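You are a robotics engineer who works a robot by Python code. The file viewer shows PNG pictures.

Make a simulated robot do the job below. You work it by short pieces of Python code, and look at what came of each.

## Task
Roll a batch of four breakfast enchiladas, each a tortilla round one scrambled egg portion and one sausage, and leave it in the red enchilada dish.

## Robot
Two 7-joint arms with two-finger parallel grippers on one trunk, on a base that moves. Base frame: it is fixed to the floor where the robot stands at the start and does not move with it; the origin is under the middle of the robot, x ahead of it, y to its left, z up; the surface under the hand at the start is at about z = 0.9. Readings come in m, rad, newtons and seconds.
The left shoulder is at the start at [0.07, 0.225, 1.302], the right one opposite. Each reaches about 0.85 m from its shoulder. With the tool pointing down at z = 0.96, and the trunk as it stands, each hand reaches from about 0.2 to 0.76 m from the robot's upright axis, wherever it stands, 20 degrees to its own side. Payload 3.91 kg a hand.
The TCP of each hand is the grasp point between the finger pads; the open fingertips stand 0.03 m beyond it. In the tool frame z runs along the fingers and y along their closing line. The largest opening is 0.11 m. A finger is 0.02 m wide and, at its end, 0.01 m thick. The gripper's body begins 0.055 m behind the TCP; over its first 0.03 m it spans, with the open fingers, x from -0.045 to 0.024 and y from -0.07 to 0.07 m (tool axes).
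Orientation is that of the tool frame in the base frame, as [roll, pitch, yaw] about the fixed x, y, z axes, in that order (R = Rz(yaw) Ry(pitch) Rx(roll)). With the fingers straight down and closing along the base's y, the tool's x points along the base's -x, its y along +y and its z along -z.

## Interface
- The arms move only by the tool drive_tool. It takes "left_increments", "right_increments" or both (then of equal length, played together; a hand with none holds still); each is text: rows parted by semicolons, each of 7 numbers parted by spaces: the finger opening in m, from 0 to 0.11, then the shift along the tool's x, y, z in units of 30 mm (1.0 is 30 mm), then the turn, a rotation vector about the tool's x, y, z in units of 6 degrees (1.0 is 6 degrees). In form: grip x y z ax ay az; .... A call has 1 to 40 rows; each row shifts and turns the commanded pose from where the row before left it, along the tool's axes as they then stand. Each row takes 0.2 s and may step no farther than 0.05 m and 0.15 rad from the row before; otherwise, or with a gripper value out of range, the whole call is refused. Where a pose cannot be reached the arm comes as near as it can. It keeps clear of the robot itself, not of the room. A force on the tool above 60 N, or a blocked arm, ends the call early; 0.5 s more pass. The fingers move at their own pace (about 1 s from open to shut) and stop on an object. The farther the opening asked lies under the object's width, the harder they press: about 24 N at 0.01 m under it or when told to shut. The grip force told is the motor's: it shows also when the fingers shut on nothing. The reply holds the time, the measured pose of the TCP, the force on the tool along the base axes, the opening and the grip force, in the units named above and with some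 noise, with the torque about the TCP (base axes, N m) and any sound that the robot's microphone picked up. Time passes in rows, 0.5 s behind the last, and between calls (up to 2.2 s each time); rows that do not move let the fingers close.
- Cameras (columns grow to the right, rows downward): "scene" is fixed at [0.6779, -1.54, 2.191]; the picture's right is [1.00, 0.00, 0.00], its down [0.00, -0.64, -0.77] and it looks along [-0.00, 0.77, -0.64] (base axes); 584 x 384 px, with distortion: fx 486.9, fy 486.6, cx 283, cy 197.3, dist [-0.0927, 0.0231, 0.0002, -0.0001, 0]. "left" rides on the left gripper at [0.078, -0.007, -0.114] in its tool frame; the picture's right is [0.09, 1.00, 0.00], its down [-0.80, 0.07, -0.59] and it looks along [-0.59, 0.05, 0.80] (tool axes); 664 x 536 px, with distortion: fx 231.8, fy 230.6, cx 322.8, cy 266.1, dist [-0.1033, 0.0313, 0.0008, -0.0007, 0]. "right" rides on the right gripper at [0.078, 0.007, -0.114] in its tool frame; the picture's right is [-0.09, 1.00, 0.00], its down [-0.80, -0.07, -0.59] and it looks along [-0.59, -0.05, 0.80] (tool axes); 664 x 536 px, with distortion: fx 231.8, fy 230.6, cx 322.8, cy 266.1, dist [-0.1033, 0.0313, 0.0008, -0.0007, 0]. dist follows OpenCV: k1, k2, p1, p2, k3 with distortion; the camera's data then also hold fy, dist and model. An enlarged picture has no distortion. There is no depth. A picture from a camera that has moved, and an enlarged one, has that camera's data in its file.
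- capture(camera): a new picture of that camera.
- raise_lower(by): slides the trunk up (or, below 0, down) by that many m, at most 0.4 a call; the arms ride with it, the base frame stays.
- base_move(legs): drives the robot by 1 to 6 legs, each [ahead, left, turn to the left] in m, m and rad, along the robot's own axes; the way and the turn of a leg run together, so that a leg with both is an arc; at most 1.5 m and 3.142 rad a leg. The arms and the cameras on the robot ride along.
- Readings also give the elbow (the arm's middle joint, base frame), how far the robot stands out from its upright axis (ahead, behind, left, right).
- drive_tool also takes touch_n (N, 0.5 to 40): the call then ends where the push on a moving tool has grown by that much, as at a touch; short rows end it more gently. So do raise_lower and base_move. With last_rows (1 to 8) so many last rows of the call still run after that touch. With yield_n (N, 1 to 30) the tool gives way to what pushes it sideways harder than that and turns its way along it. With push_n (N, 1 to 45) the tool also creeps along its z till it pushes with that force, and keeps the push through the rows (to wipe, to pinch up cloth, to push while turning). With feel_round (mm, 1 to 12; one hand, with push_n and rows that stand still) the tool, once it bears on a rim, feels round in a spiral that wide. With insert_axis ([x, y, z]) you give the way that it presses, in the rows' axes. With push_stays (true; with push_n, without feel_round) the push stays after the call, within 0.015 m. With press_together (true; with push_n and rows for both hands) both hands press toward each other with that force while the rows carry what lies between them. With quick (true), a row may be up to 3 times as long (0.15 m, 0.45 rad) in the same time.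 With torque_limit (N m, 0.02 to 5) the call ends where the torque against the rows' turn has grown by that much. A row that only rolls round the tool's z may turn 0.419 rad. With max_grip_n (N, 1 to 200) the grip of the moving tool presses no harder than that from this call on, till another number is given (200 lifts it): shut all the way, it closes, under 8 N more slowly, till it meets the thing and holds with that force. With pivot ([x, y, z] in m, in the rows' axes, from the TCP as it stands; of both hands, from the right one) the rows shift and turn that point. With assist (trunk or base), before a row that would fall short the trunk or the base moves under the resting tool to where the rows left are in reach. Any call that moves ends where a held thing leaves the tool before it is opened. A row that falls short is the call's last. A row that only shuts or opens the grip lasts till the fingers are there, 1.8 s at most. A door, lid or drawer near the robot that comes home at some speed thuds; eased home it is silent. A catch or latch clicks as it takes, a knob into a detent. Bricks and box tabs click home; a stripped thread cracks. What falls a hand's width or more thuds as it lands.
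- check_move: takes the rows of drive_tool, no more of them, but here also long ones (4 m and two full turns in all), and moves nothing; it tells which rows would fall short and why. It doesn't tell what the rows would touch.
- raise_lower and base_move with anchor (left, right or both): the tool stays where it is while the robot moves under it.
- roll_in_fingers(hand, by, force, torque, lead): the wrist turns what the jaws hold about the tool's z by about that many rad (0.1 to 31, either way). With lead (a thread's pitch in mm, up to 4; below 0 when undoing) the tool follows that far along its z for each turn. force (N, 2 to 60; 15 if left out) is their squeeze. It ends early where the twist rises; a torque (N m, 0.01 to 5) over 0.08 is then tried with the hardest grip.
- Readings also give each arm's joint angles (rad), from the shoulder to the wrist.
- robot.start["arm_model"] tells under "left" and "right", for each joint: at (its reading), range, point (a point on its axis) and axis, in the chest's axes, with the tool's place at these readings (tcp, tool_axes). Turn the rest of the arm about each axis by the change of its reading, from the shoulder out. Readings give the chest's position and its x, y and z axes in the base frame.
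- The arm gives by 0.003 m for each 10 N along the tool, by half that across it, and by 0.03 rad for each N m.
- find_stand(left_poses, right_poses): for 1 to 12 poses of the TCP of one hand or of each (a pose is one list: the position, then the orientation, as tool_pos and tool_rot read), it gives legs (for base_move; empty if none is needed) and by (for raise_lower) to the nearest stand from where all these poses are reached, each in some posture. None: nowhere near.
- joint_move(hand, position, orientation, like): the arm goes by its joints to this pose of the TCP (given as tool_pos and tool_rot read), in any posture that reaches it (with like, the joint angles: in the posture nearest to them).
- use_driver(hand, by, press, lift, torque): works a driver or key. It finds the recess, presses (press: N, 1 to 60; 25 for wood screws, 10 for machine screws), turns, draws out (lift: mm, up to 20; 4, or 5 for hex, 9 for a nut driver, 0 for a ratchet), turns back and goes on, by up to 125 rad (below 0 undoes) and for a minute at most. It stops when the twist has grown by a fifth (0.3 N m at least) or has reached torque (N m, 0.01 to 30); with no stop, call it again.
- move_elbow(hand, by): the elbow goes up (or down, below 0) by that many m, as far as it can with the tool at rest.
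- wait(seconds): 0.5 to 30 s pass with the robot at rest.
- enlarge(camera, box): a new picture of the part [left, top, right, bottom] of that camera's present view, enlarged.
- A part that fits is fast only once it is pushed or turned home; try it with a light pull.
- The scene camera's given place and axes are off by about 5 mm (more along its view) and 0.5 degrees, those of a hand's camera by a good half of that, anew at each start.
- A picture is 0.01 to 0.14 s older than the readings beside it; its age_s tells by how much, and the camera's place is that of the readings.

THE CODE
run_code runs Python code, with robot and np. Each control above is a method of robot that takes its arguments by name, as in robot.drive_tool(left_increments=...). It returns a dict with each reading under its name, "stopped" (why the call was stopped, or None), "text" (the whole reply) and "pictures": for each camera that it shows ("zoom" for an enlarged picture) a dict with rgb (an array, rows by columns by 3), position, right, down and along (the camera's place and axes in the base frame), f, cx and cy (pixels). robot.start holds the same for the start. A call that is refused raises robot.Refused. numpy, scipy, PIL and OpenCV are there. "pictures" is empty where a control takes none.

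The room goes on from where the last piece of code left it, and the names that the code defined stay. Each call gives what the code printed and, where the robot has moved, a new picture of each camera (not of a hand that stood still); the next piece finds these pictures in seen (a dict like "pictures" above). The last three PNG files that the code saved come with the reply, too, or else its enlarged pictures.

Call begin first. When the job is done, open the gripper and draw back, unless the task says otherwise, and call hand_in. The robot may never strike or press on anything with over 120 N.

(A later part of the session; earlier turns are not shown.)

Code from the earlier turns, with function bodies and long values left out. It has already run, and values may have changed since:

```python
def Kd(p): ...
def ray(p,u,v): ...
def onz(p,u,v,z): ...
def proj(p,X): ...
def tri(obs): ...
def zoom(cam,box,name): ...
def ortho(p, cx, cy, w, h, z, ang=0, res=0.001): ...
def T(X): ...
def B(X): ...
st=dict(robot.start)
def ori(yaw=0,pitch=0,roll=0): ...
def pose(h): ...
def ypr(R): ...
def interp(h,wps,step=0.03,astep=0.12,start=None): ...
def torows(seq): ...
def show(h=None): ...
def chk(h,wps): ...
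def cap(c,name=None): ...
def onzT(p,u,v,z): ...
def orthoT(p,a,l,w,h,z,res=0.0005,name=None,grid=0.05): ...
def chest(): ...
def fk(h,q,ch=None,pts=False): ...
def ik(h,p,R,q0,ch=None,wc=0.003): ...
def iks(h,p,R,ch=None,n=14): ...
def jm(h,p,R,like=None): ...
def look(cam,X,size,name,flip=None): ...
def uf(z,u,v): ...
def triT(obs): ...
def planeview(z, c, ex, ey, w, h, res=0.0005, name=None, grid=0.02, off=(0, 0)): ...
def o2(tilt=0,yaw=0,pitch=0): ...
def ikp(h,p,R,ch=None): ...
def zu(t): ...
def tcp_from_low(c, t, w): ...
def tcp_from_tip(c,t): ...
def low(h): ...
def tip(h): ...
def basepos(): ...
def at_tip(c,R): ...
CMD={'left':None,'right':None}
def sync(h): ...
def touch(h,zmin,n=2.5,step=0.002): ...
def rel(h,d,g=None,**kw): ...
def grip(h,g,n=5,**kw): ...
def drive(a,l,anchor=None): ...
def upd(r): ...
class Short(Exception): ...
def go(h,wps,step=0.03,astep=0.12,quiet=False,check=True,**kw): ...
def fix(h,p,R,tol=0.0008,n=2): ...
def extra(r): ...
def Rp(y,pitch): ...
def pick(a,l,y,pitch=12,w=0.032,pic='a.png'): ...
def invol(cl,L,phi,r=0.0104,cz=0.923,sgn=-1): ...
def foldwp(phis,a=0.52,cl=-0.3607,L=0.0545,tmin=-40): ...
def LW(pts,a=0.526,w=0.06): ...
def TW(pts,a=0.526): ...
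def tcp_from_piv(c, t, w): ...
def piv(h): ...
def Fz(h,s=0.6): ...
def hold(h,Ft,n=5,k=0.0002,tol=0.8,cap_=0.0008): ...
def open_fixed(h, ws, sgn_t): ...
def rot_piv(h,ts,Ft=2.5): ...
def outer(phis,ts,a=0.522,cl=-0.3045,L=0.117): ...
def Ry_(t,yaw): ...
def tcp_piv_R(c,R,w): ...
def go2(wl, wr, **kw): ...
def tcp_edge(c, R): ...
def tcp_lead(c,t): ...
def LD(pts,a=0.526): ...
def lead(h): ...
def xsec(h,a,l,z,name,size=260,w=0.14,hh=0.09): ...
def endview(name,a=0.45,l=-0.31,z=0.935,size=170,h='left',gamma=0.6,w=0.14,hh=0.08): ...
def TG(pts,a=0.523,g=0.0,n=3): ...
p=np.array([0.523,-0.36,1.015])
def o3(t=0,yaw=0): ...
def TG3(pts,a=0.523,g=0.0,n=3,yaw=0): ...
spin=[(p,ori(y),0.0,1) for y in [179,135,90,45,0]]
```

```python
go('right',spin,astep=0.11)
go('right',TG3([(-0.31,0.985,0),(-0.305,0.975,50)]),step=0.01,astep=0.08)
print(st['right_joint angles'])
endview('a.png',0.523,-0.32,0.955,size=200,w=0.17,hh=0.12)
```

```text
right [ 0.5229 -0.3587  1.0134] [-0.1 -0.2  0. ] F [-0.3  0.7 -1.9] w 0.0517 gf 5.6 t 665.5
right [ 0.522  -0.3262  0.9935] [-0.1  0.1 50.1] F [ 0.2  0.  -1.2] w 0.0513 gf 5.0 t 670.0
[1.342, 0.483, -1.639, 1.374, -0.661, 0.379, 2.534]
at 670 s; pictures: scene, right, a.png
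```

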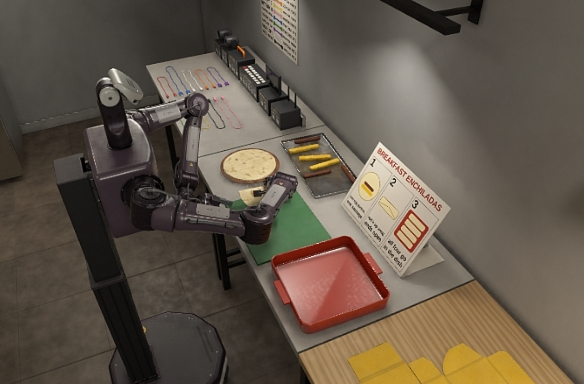

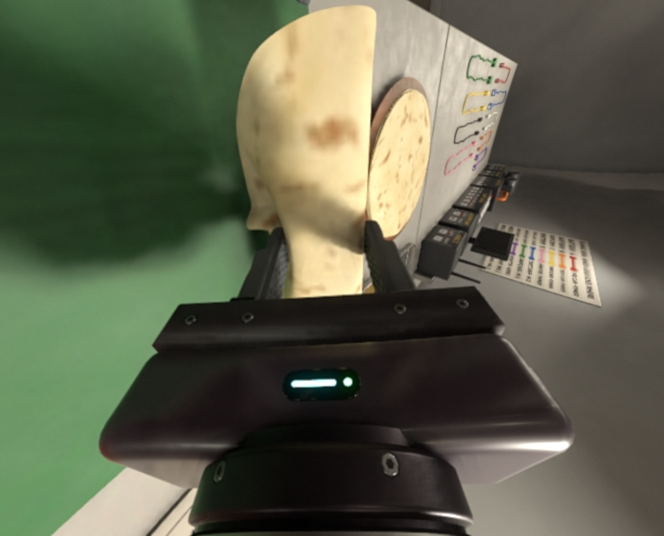

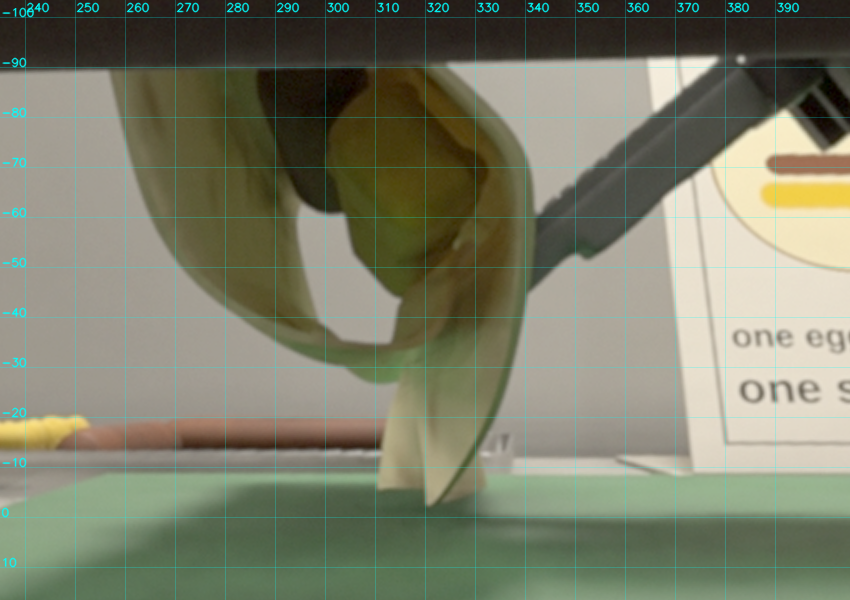

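```python
go('right',TG3([(-0.306,0.971,50),(-0.315,0.966,50)]),step=0.002)
endview('a.png',0.523,-0.32,0.95,size=190,w=0.17,hh=0.12)
go('right',TG3([(-0.326,0.960,50)]),step=0.002)
endview('b.png',0.523,-0.32,0.95,size=190,w=0.17,hh=0.12)
```

```text
right [ 0.5238 -0.3376  0.9857] [-0.1  0.2 50.1] F [ 0.4 -0.1 -2.1] w 0.0513 gf 5.2 t 672.1
right [ 0.5215 -0.3485  0.9784] [-0.1  0.2 50.1] F [-0.2 -0.5 -1.3] w 0.0512 gf 4.9 t 674.3
at 675 s; pictures: scene, right, a.png, b.png
```

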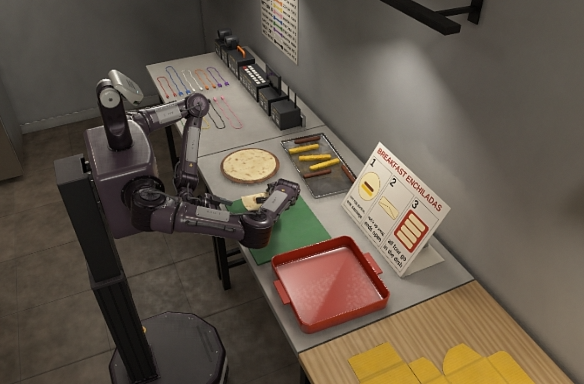

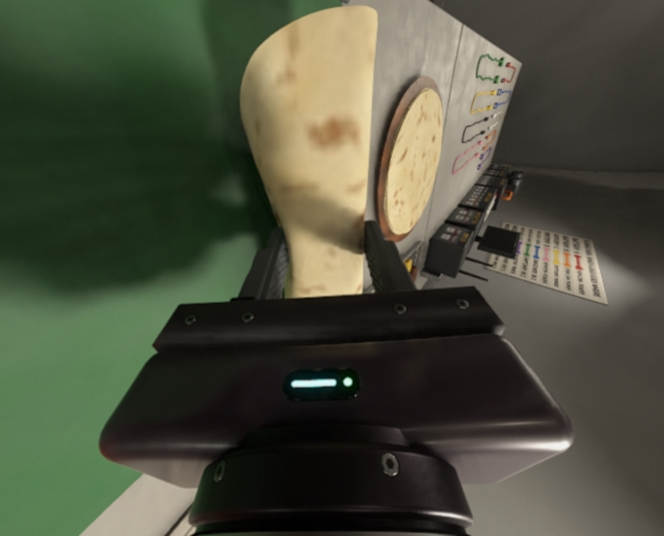

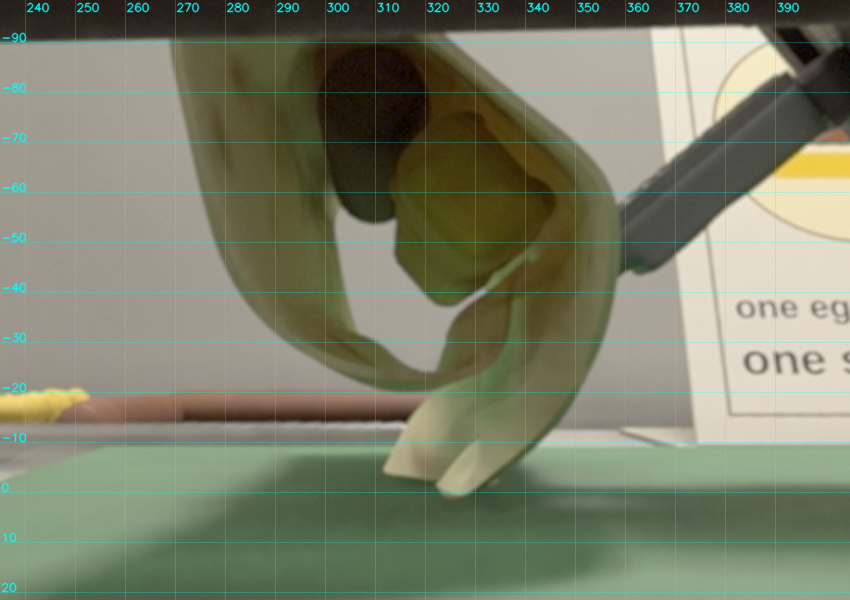

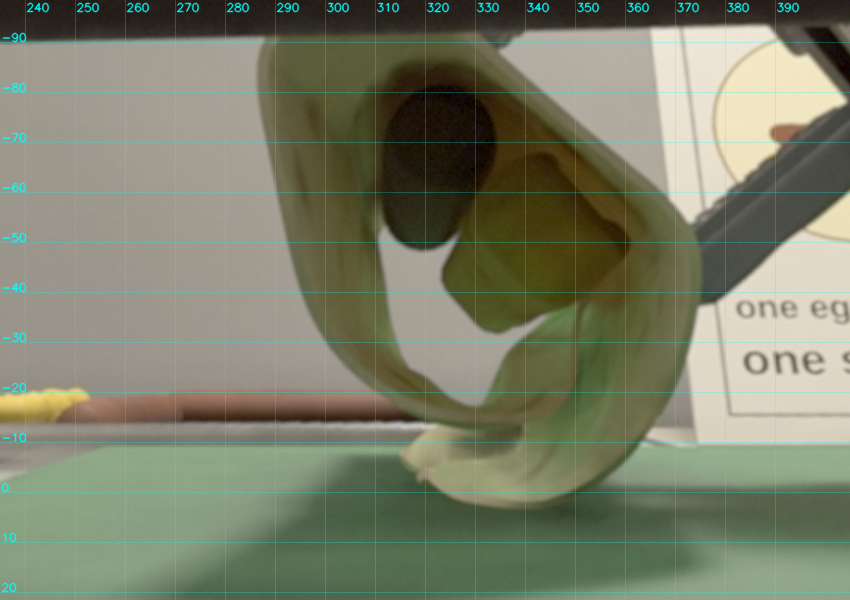

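```python
go('right',TG3([(-0.337,0.951,50),(-0.345,0.944,45)]),step=0.002,astep=0.04)
endview('a.png',0.523,-0.33,0.945,size=190,w=0.17,hh=0.11)
go('right',TG3([(-0.352,0.936,30),(-0.358,0.929,15)]),step=0.002,astep=0.05)
endview('b.png',0.523,-0.35,0.945,size=190,w=0.17,hh=0.11)
```

```text
right [ 0.522  -0.3652  0.9649] [-0.1 -0.1 45. ] F [ 0.2 -0.1 -0.8] w 0.0512 gf 4.3 t 677.5
right [ 0.5244 -0.3635  0.9576] [ 0.   0.1 15.2] F [ 1.1 -0.2 -0.9] w 0.0515 gf 5.2 t 680.9
at 681 s; pictures: scene, right, a.png, b.png
```

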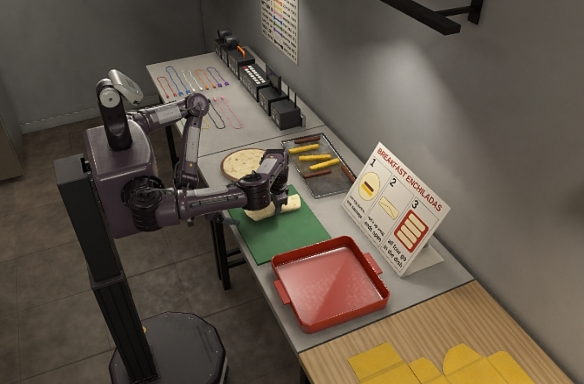

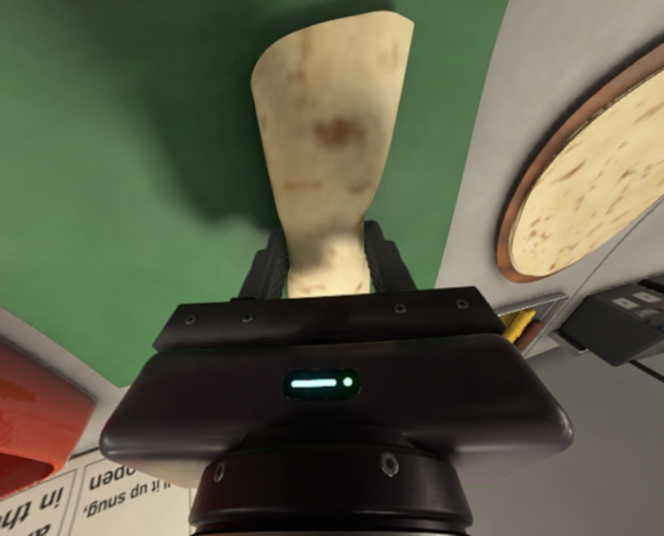

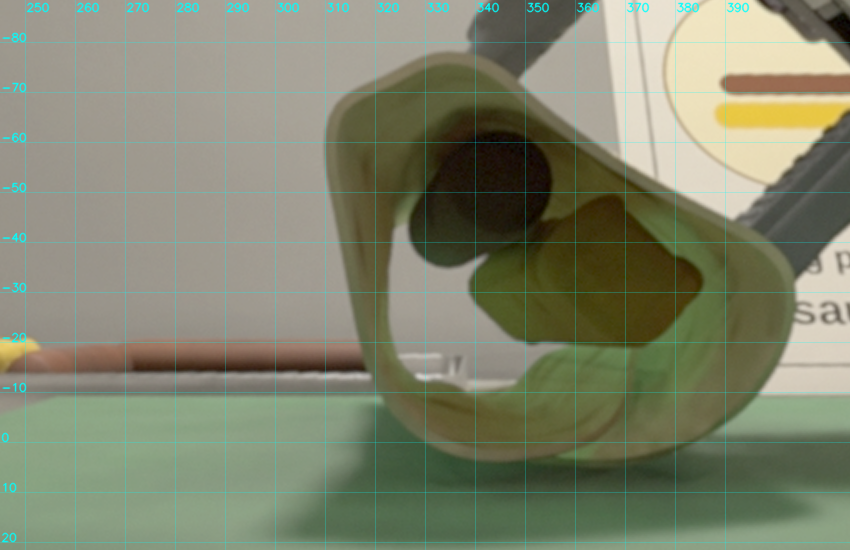

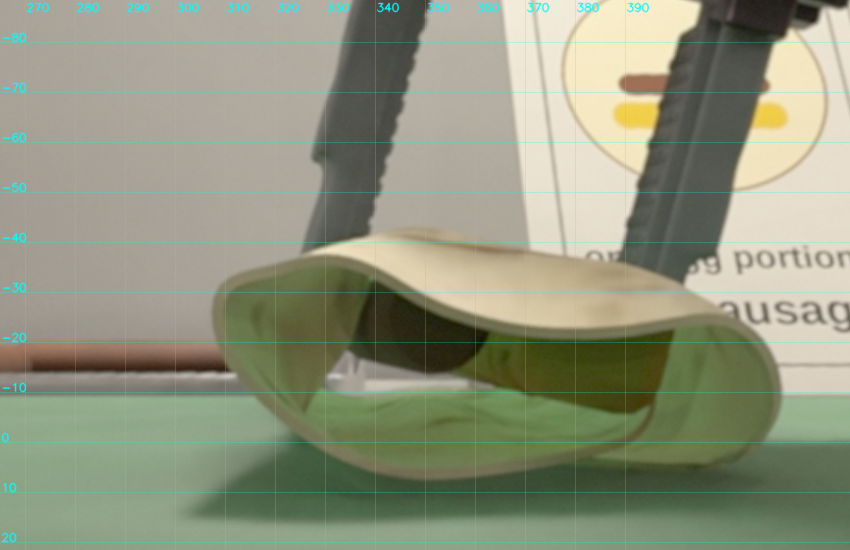

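```python
go('right',TG3([(-0.362,0.926,5),(-0.364,0.9235,0)]),step=0.002,astep=0.05)
pl,Rl=CMD['left']
go('left',[(pl+np.array([0,-0.04,0]),Rl,0.11,4)])
endview('a.png',0.523,-0.36,0.935,size=170,w=0.17,hh=0.09)
```

```text
right [ 0.5221 -0.3602  0.9538] [ 0.3 -0.   0. ] F [0.7 1.2 1. ] w 0.0514 gf 5.1 t 682.8
left [ 0.3523 -0.358   0.9428] [-5.8 57.6 -0.1] F [-0.1 -0.5 -0.7] w 0.11 gf 0.1 t 684.9
at 685 s; pictures: scene, right, left, a.png
```

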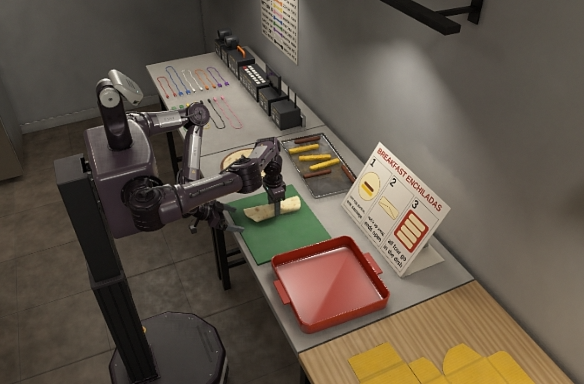

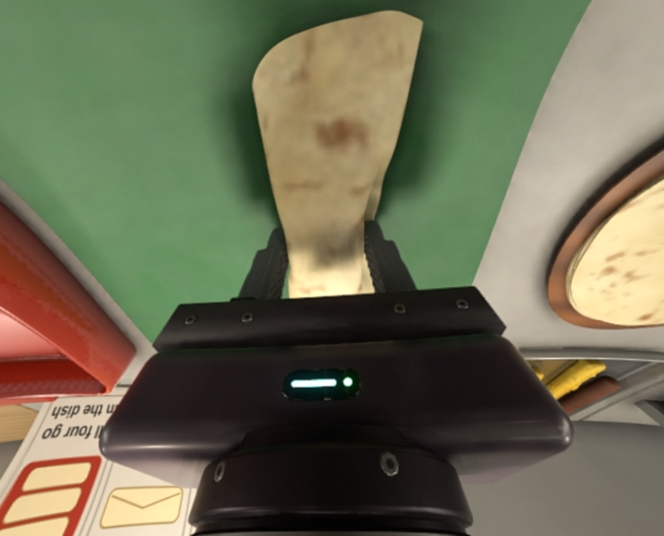

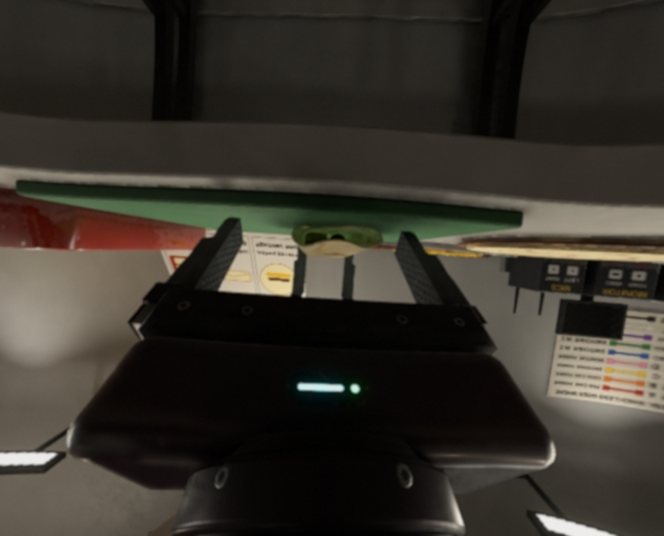

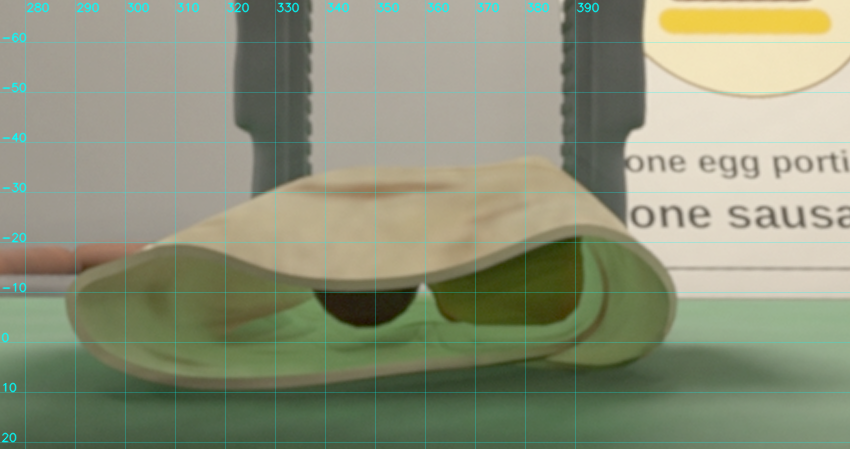

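```python
go('right',[(np.array([0.523,-0.3625,0.9535]),o3(0),0.056,4),(np.array([0.523,-0.359,0.9535]),o3(0),0.066,4),(np.array([0.523,-0.354,0.954]),o3(0),0.080,4),(np.array([0.523,-0.352,0.955]),o3(0),0.092,4)],max_grip_n=200)
endview('a.png',0.523,-0.36,0.935,size=170,w=0.17,hh=0.09)
go('right',[(np.array([0.523,-0.352,1.02]),o3(0),0.092,4)],step=0.012)
endview('b.png',0.45,-0.36,0.93,size=170,w=0.14,hh=0.07)
p=cap('right'); orthoT(p,0.50,-0.35,0.18,0.26,0.935,res=0.0004,name='c.png',grid=0.02)
```

```text
right [ 0.5237 -0.35    0.9547] [ 0.2 -0.2 -0. ] F [-0.  -0.3 -1.2] w 0.0925 gf 0.1 t 694.5
right [ 0.5234 -0.3492  1.0187] [ 0.1 -0.  -0. ] F [ 0.9  0.6 -0.5] w 0.0925 gf 0.0 t 696.2
at 696 s; pictures: scene, right, a.png, b.png, c.png
```

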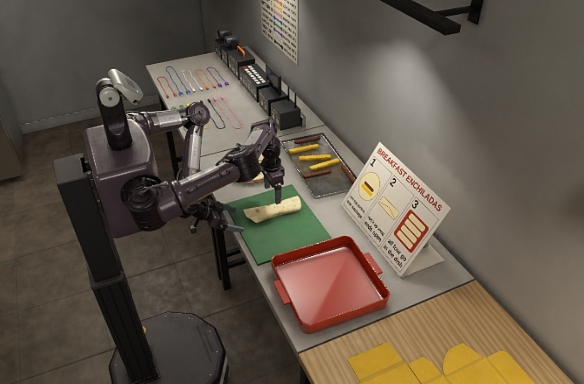

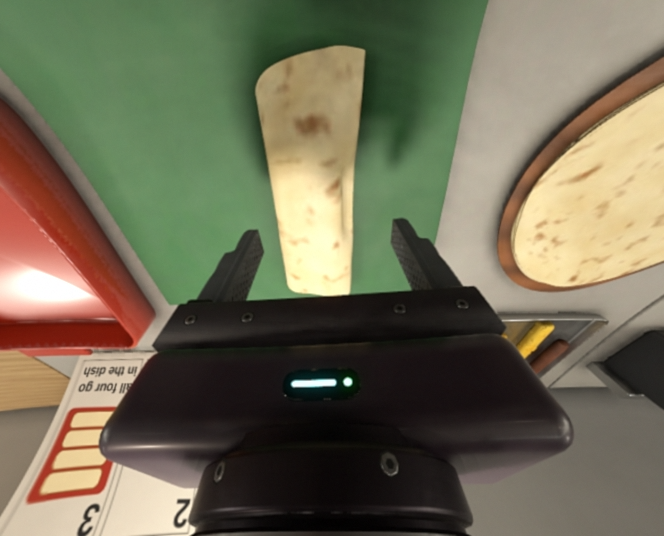

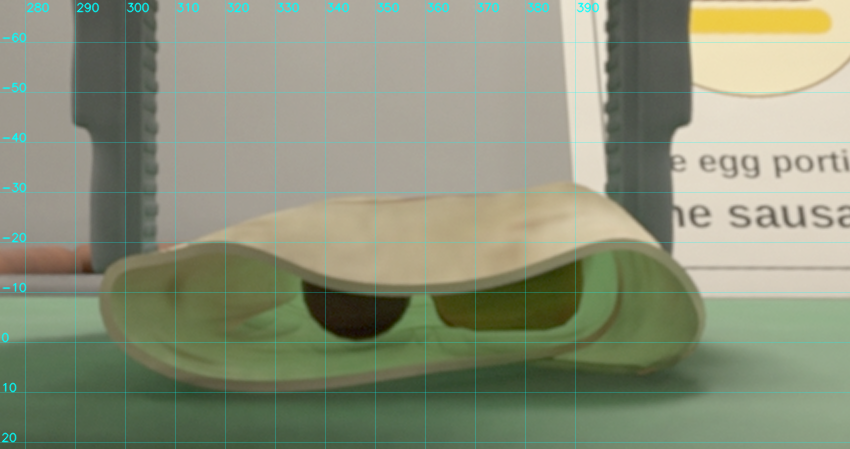

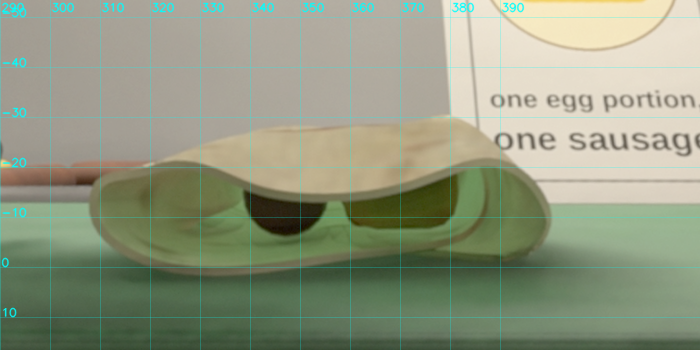

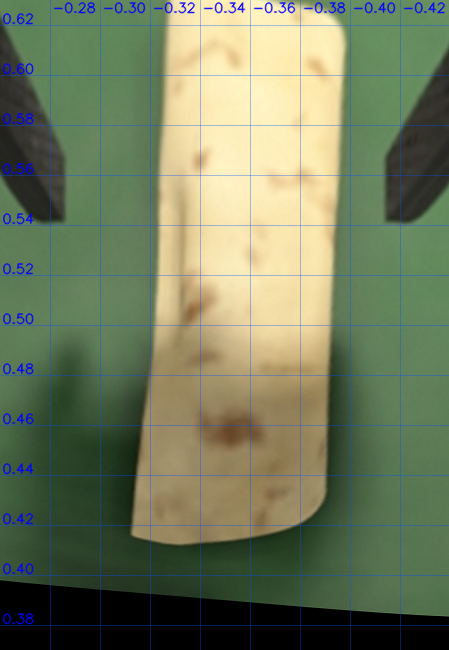

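```python
def CR(pts,a=0.523,w=0.0,side=-1,fam=o3,g=None,n=2):
    # pts: (l,z,t) of the OUTER corner of the finger on the given side (-1 right, +1 left)
    out=[]
    for l,z,t in pts:
        tr=np.radians(t); hw=w/2+0.011
        c=np.array([a,l-side*hw*np.cos(tr),z-side*hw*np.sin(tr)])
        out.append((tcp_from_tip(c,t),fam(t),w if g is None else g,n))
    return out
go('right',CR([(-0.362,0.985,15)],n=7))
go('right',CR([(-0.362,0.947,15)],n=3),step=0.012)
w=CR([(-0.362,0.947,15)])[0]; fix('right',w[0],w[1])
endview('a.png',0.523,-0.36,0.935,size=170,w=0.17,hh=0.09)
r=touch('right',CR([(-0.362,0.936,15)])[0][0][2],n=1.5,step=0.001)
show('right'); print(tip('right'))
endview('b.png',0.523,-0.36,0.935,size=170,w=0.17,hh=0.09)
```

```text
right [ 0.5229 -0.3576  1.017 ] [ 0.2 -0.  15. ] F [ 0.  -0.4 -0.1] w 0.0 gf 18.5 t 698.0
right [ 0.5217 -0.3599  0.9774] [ 0.2 -0.  14.9] F [-0.1 -0.1 -0.3] w 0.0 gf 18.4 t 699.2
touch: stopped in row 11  []
right [ 0.525  -0.36    0.9701] [ 0.2  0.1 15.3] F [-0.7 -0.6  0.8] w 0.0 gf 18.2 t 705.5
right [ 0.525  -0.36    0.9701] [ 0.2  0.1 15.3] F [-0.7 -0.6  0.8] w 0.0 gf 18.2 t 705.5
[ 0.525  -0.352   0.9412]
at 705 s; pictures: scene, right, a.png, b.png
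```

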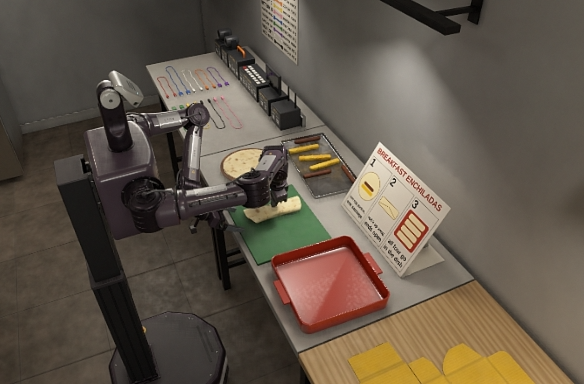

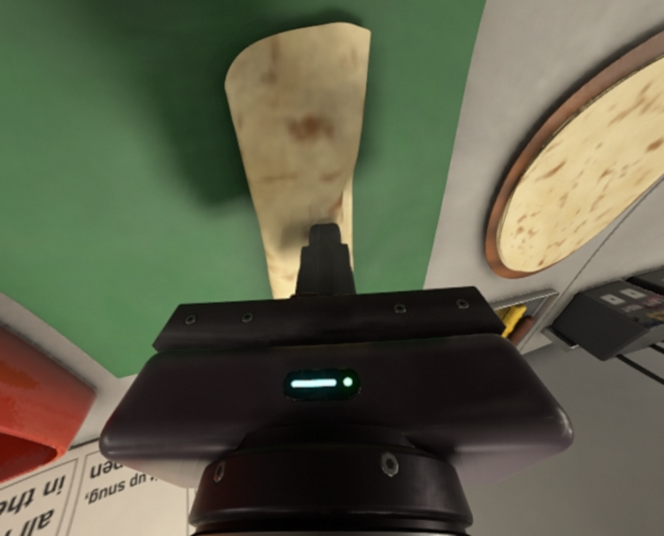

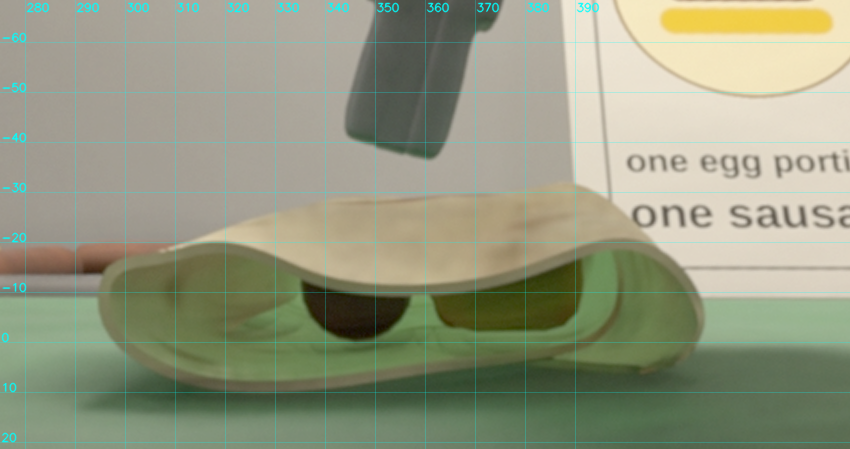

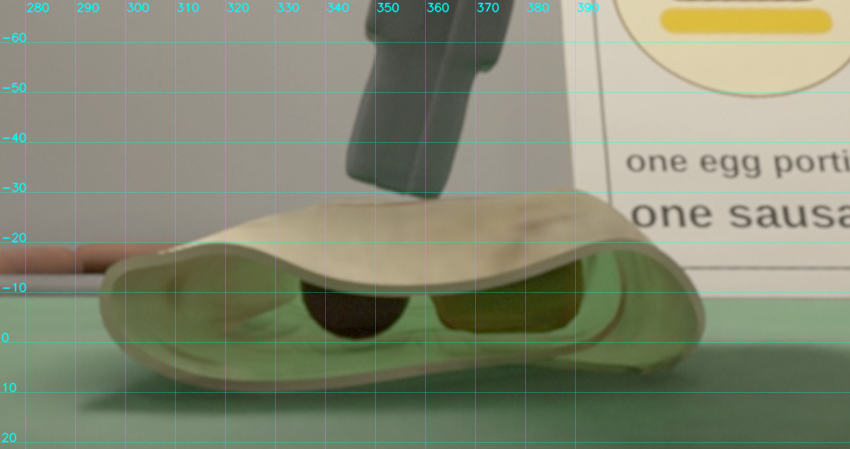

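```python
CMD['right']=None
p0,R0=pose('right')
go('right',[(p0+np.array([0,-0.014,0]),R0,0.0,3)],step=0.002,push_n=1.3)
endview('a.png',0.523,-0.36,0.935,size=170,w=0.17,hh=0.09)
```

```text
right [ 0.5242 -0.3718  0.9704] [ 0.  -0.   0.1] F [-0.7  0.6  2.5] w 0.0 gf 18.6 t 707.8
at 708 s; pictures: scene, right, a.png
```

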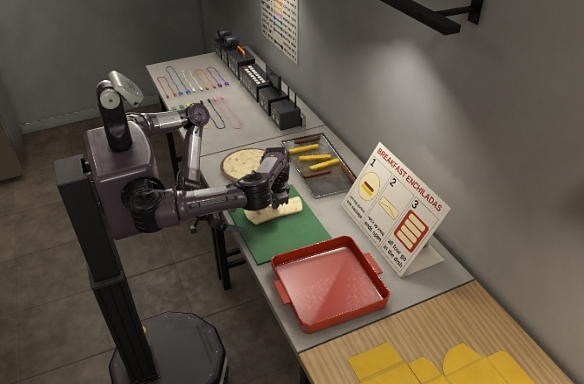

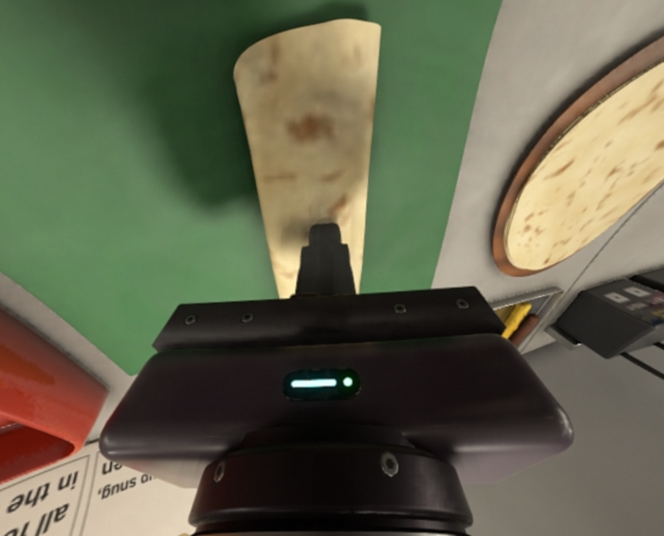

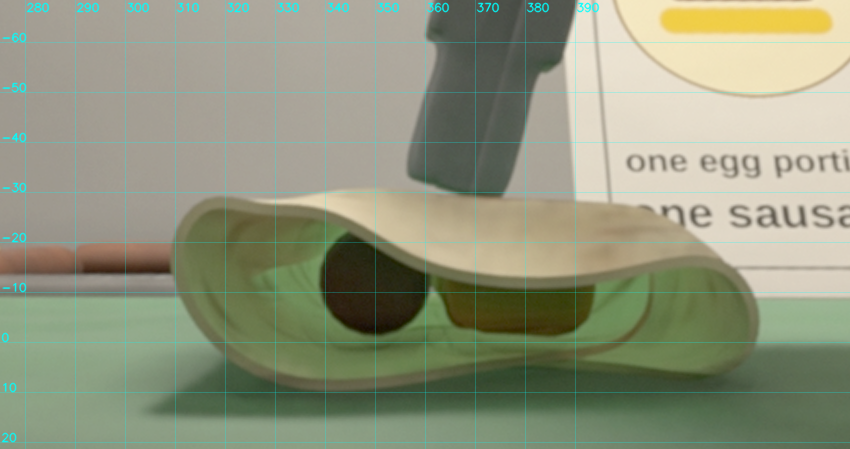

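```python
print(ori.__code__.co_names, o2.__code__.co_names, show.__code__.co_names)
R0=np.diag([-1.,1.,-1.])
show('right'); show('left')
names=set()
import types
for k,v in list(globals().items()):
    if isinstance(v,types.FunctionType) and v.__code__.co_filename.startswith('code'):
        for n in v.__code__.co_names:
            if n in globals() and not callable(globals()[n]) and not isinstance(globals()[n],types.ModuleType): names.add(n)
print(names)
pc=cap('right'); orthoT(pc,0.50,-0.36,0.16,0.22,0.93,res=0.0003,name='c.png',grid=0.01)
```

```text
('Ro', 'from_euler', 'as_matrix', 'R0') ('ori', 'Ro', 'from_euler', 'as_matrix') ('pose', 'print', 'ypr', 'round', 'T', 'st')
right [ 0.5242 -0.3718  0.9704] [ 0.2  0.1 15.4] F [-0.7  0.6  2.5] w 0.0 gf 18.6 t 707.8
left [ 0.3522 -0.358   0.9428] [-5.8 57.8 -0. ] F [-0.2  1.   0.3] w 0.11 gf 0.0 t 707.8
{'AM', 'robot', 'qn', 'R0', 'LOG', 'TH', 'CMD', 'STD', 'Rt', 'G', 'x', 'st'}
at 708 s; pictures: c.png
```

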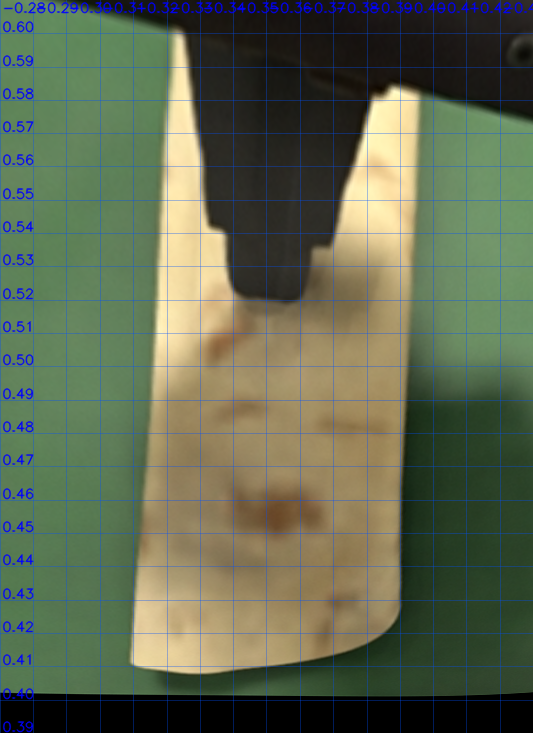

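```python
CMD['right']=None
go('right',CR([(-0.373,0.947,15),(-0.363,0.947,15),(-0.363,0.942,15)],n=2),step=0.005)
endview('a.png',0.523,-0.36,0.935,size=170,w=0.17,hh=0.09)
r=touch('right',CR([(-0.362,0.936,15)])[0][0][2],n=1.5,step=0.001)
CMD['right']=None
pp,RR=pose('right')
go('right',[(pp+np.array([0,-0.014,0]),RR,0.0,3)],step=0.002,push_n=1.3)
endview('b.png',0.523,-0.36,0.935,size=170,w=0.17,hh=0.09)
pc=cap('right'); orthoT(pc,0.50,-0.36,0.16,0.22,0.93,res=0.0003,name='c.png',grid=0.02)
```

```text
right [ 0.5224 -0.36    0.9727] [ 0.2 -0.2 14.7] F [-0.  -0.5 -0.2] w 0.0 gf 18.9 t 709.8
touch: stopped in row 5 ( []
right [ 0.5232 -0.3596  0.9708] [ 0.2 -0.2 14.7] F [-0.1 -0.6  1. ] w 0.0 gf 18.7 t 711.8
right [ 0.5218 -0.3753  0.9692] [-0.1  0.2 14.8] F [-0.5  0.7  2.2] w 0.0 gf 19.1 t 714.2
at 714 s; pictures: scene, a.png, b.png, c.png
```

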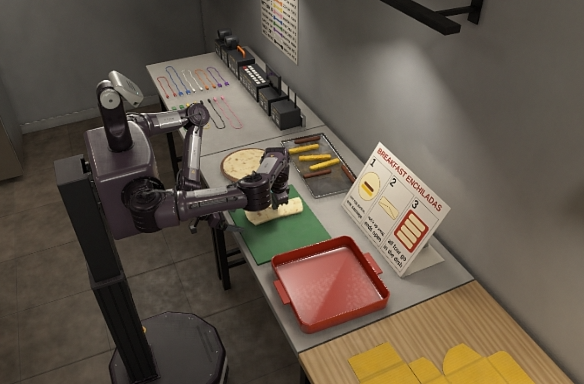

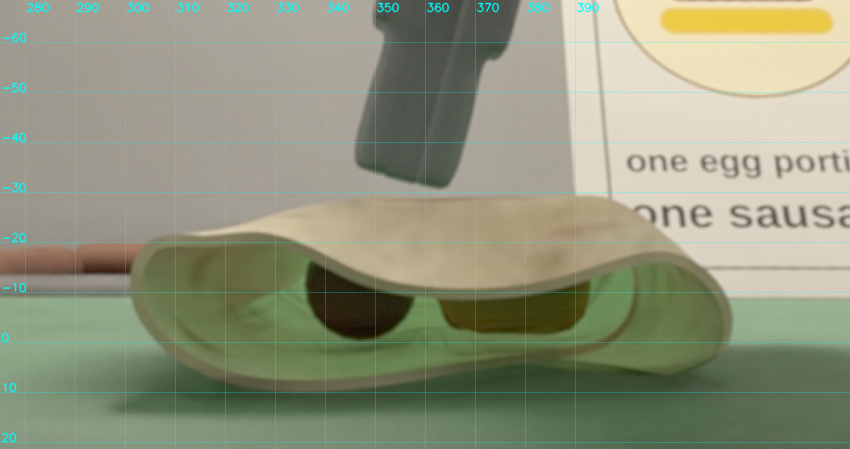

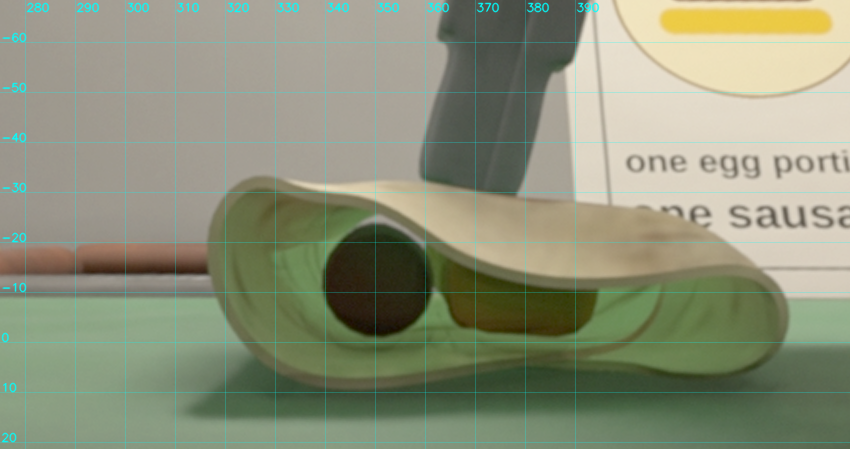

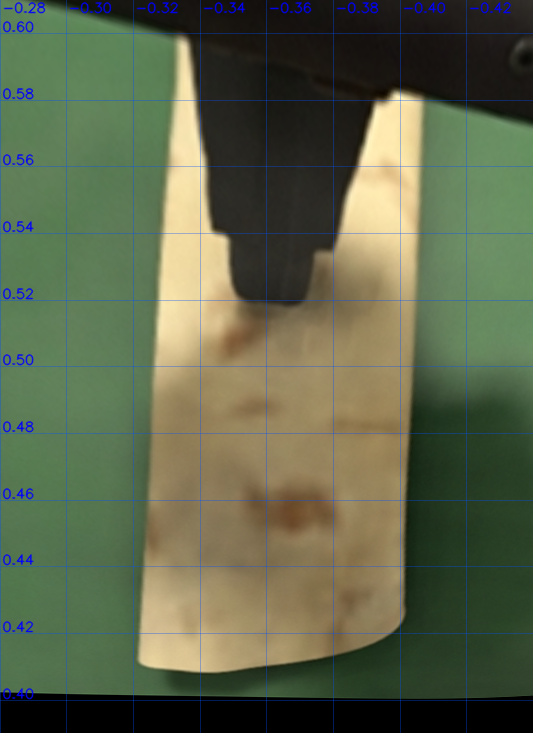

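```python
CMD['right']=None
go('right',CR([(-0.377,0.952,15),(-0.377,0.965,10)],n=2),step=0.005)
go('right',[(np.array([0.523,-0.358,0.992]),o3(0),0.084,7),(np.array([0.523,-0.358,0.975]),o3(0),0.084,3)],step=0.01)
fix('right',np.array([0.523,-0.358,0.975]),o3(0))
endview('a.png',0.523,-0.36,0.935,size=170,w=0.17,hh=0.09)
pc=cap('right'); orthoT(pc,0.50,-0.36,0.16,0.22,0.925,res=0.0003,name='c.png',grid=0.02)
```

```text
right [ 0.5245 -0.3706  0.9954] [-0.1  0.1  9.9] F [-0.9 -0.1 -0.5] w 0.0 gf 18.9 t 716.5
right [ 0.5248 -0.3567  0.9748] [-0.1  0.1 -0.1] F [-0.5  0.1 -0.7] w 0.0837 gf 0.0 t 718.9
at 721 s; pictures: scene, right, a.png, c.png
```

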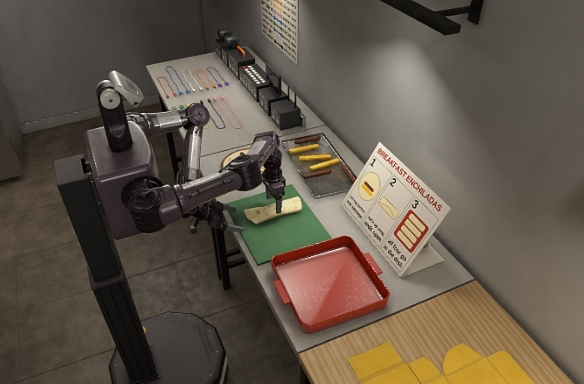

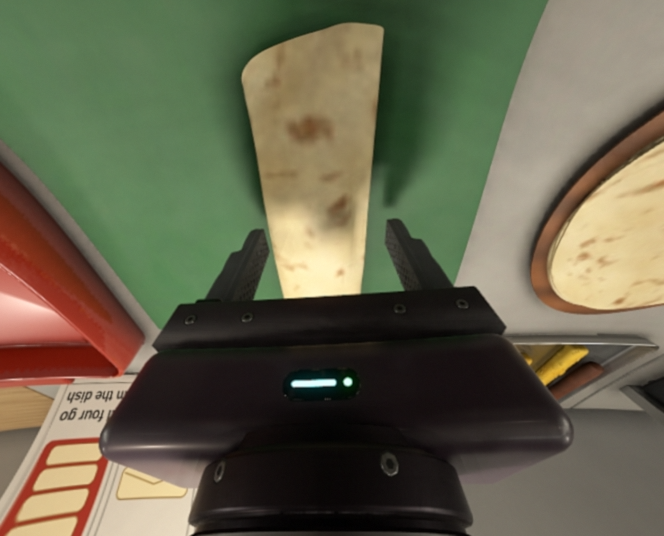

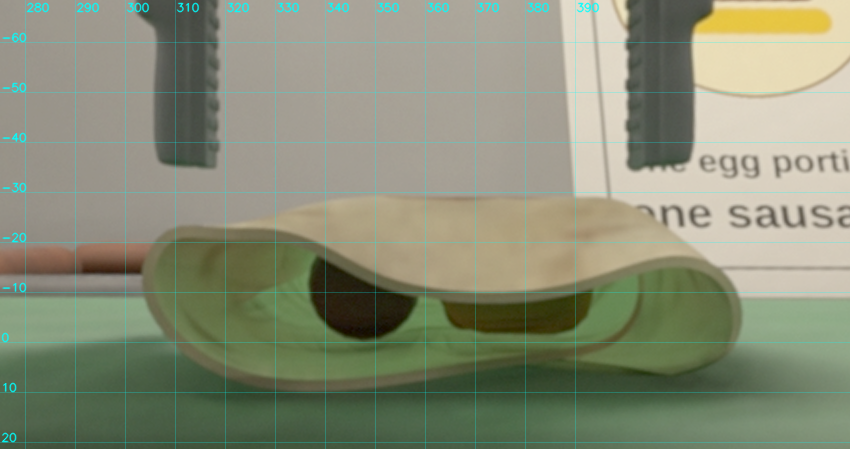

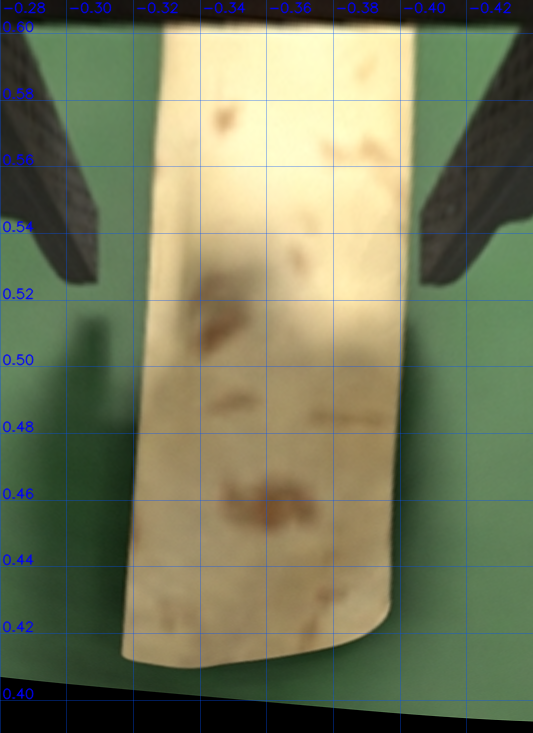

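```python
pr=np.array([0.53,-0.36,1.02])
go('right',[(pr,o3(0),0.09,2)]+[(pr,ori(y),0.09,1) for y in [45,90,135,179.9]],astep=0.14)
RL=ori(-6,55)
print(at_tip(np.array([0.49,-0.356,0.955]),RL))
wl=[(np.array([0.355,-0.358,0.975]),RL,0.0,7),(at_tip(np.array([0.49,-0.356,0.955]),RL),RL,0.0,3)]
c=chk('left',wl)
```

```text
right [ 0.5308 -0.3613  1.0201] [179.9  -0.1   0.1] F [ 0.2 -0.1 -0.1] w 0.0899 gf 0.0 t 727.5
[ 0.4656 -0.3534  0.9722]
every row is in reach
at 728 s; pictures: scene, right
```

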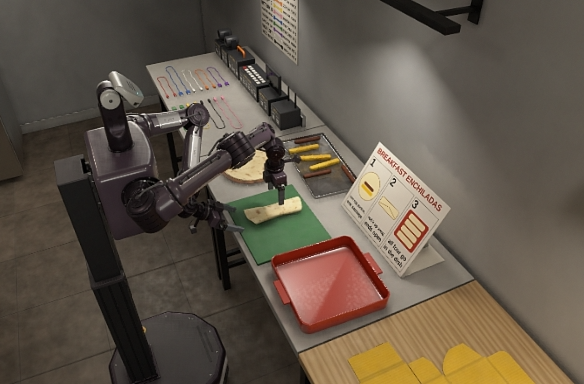

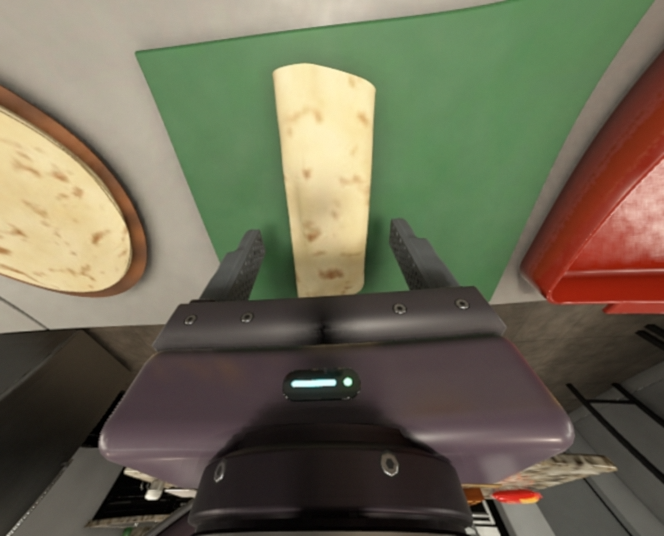

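```python
wl=[(np.array([0.355,-0.358,0.978]),RL,0.0,7),(at_tip(np.array([0.495,-0.356,0.958]),RL),RL,0.0,3)]
go('left',wl,step=0.015)
fix('left',wl[-1][0],RL)
endview('a.png',0.45,-0.36,0.93,size=260,w=0.14,hh=0.08)
r=touch('left',wl[-1][0][2]-0.013,n=1.5,step=0.001)
print(tip('left'))
endview('b.png',0.45,-0.36,0.93,size=260,w=0.14,hh=0.08)
```

```text
left [ 0.4698 -0.3518  0.9739] [-5.8 54.9  0.1] F [0.7 0.  0.4] w 0.0 gf 18.7 t 730.9
touch: stopped in row 13  []
left [ 0.4722 -0.3527  0.9635] [-6.  54.9 -0.1] F [-0.2  0.8  1.8] w 0.0 gf 19.0 t 737.0
[ 0.4966 -0.3553  0.9462]
at 737 s; pictures: scene, left, a.png, b.png
```

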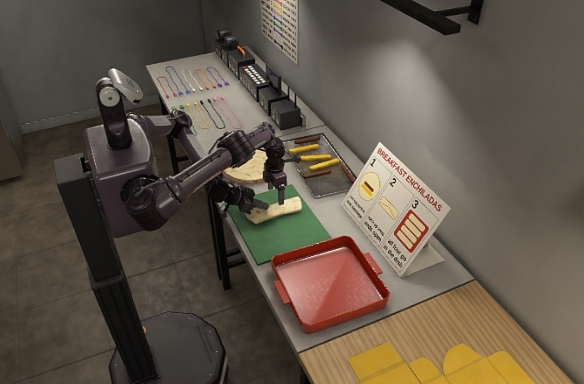

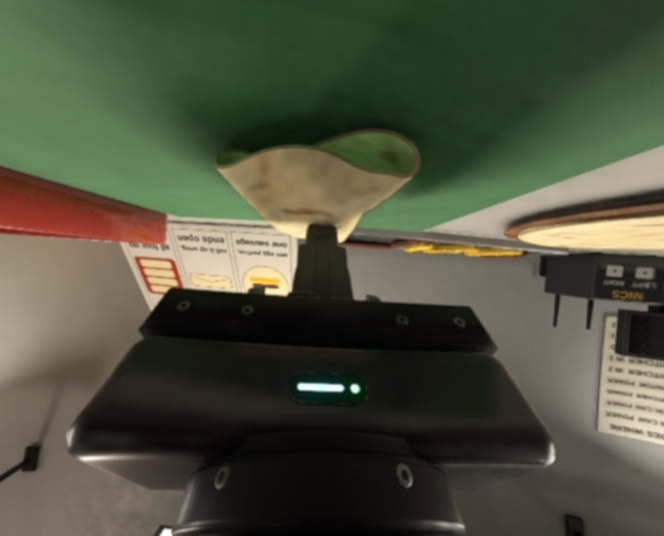

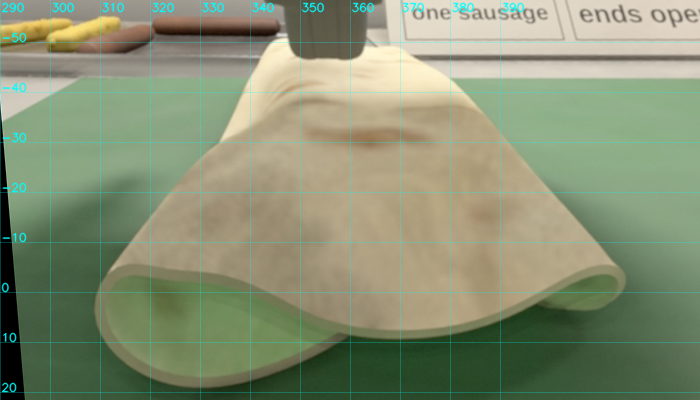

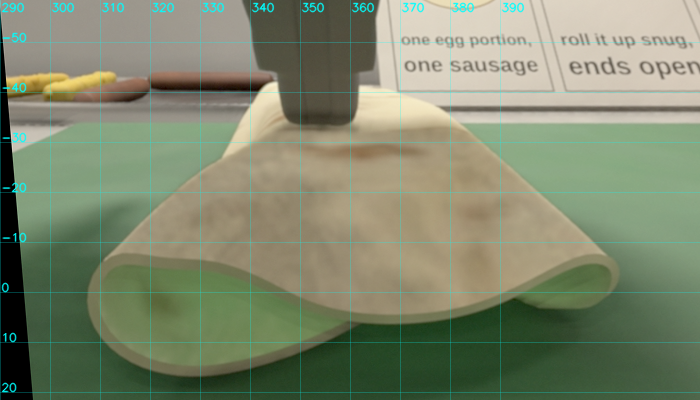

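```python
CMD['left']=None
pp,RR=pose('left')
go('left',[(pp+np.array([0,-0.012,0]),RL,0.0,3)],step=0.002,push_n=1.2)
CMD['left']=None
pp,RR=pose('left')
go('left',[(pp+np.array([0,-0.011,0]),RL,0.0,3)],step=0.002,push_n=1.2)
print(tip('left'))
endview('b.png',0.45,-0.37,0.93,size=260,w=0.14,hh=0.08)
pc=cap('right'); orthoT(pc,0.54,-0.36,0.16,0.22,0.925,res=0.0003,name='c.png',grid=0.02)
```

```text
left [ 0.4726 -0.3647  0.9632] [-6.  54.9 -0.1] F [0.1 1.2 3. ] w 0.0 gf 18.7 t 739.1
left [ 0.4713 -0.376   0.9632] [-5.9 55.2  0.3] F [-0.6  1.3  2.8] w 0.0 gf 18.6 t 741.2
[ 0.4959 -0.3784  0.9461]
at 741 s; pictures: scene, left, b.png, c.png
```

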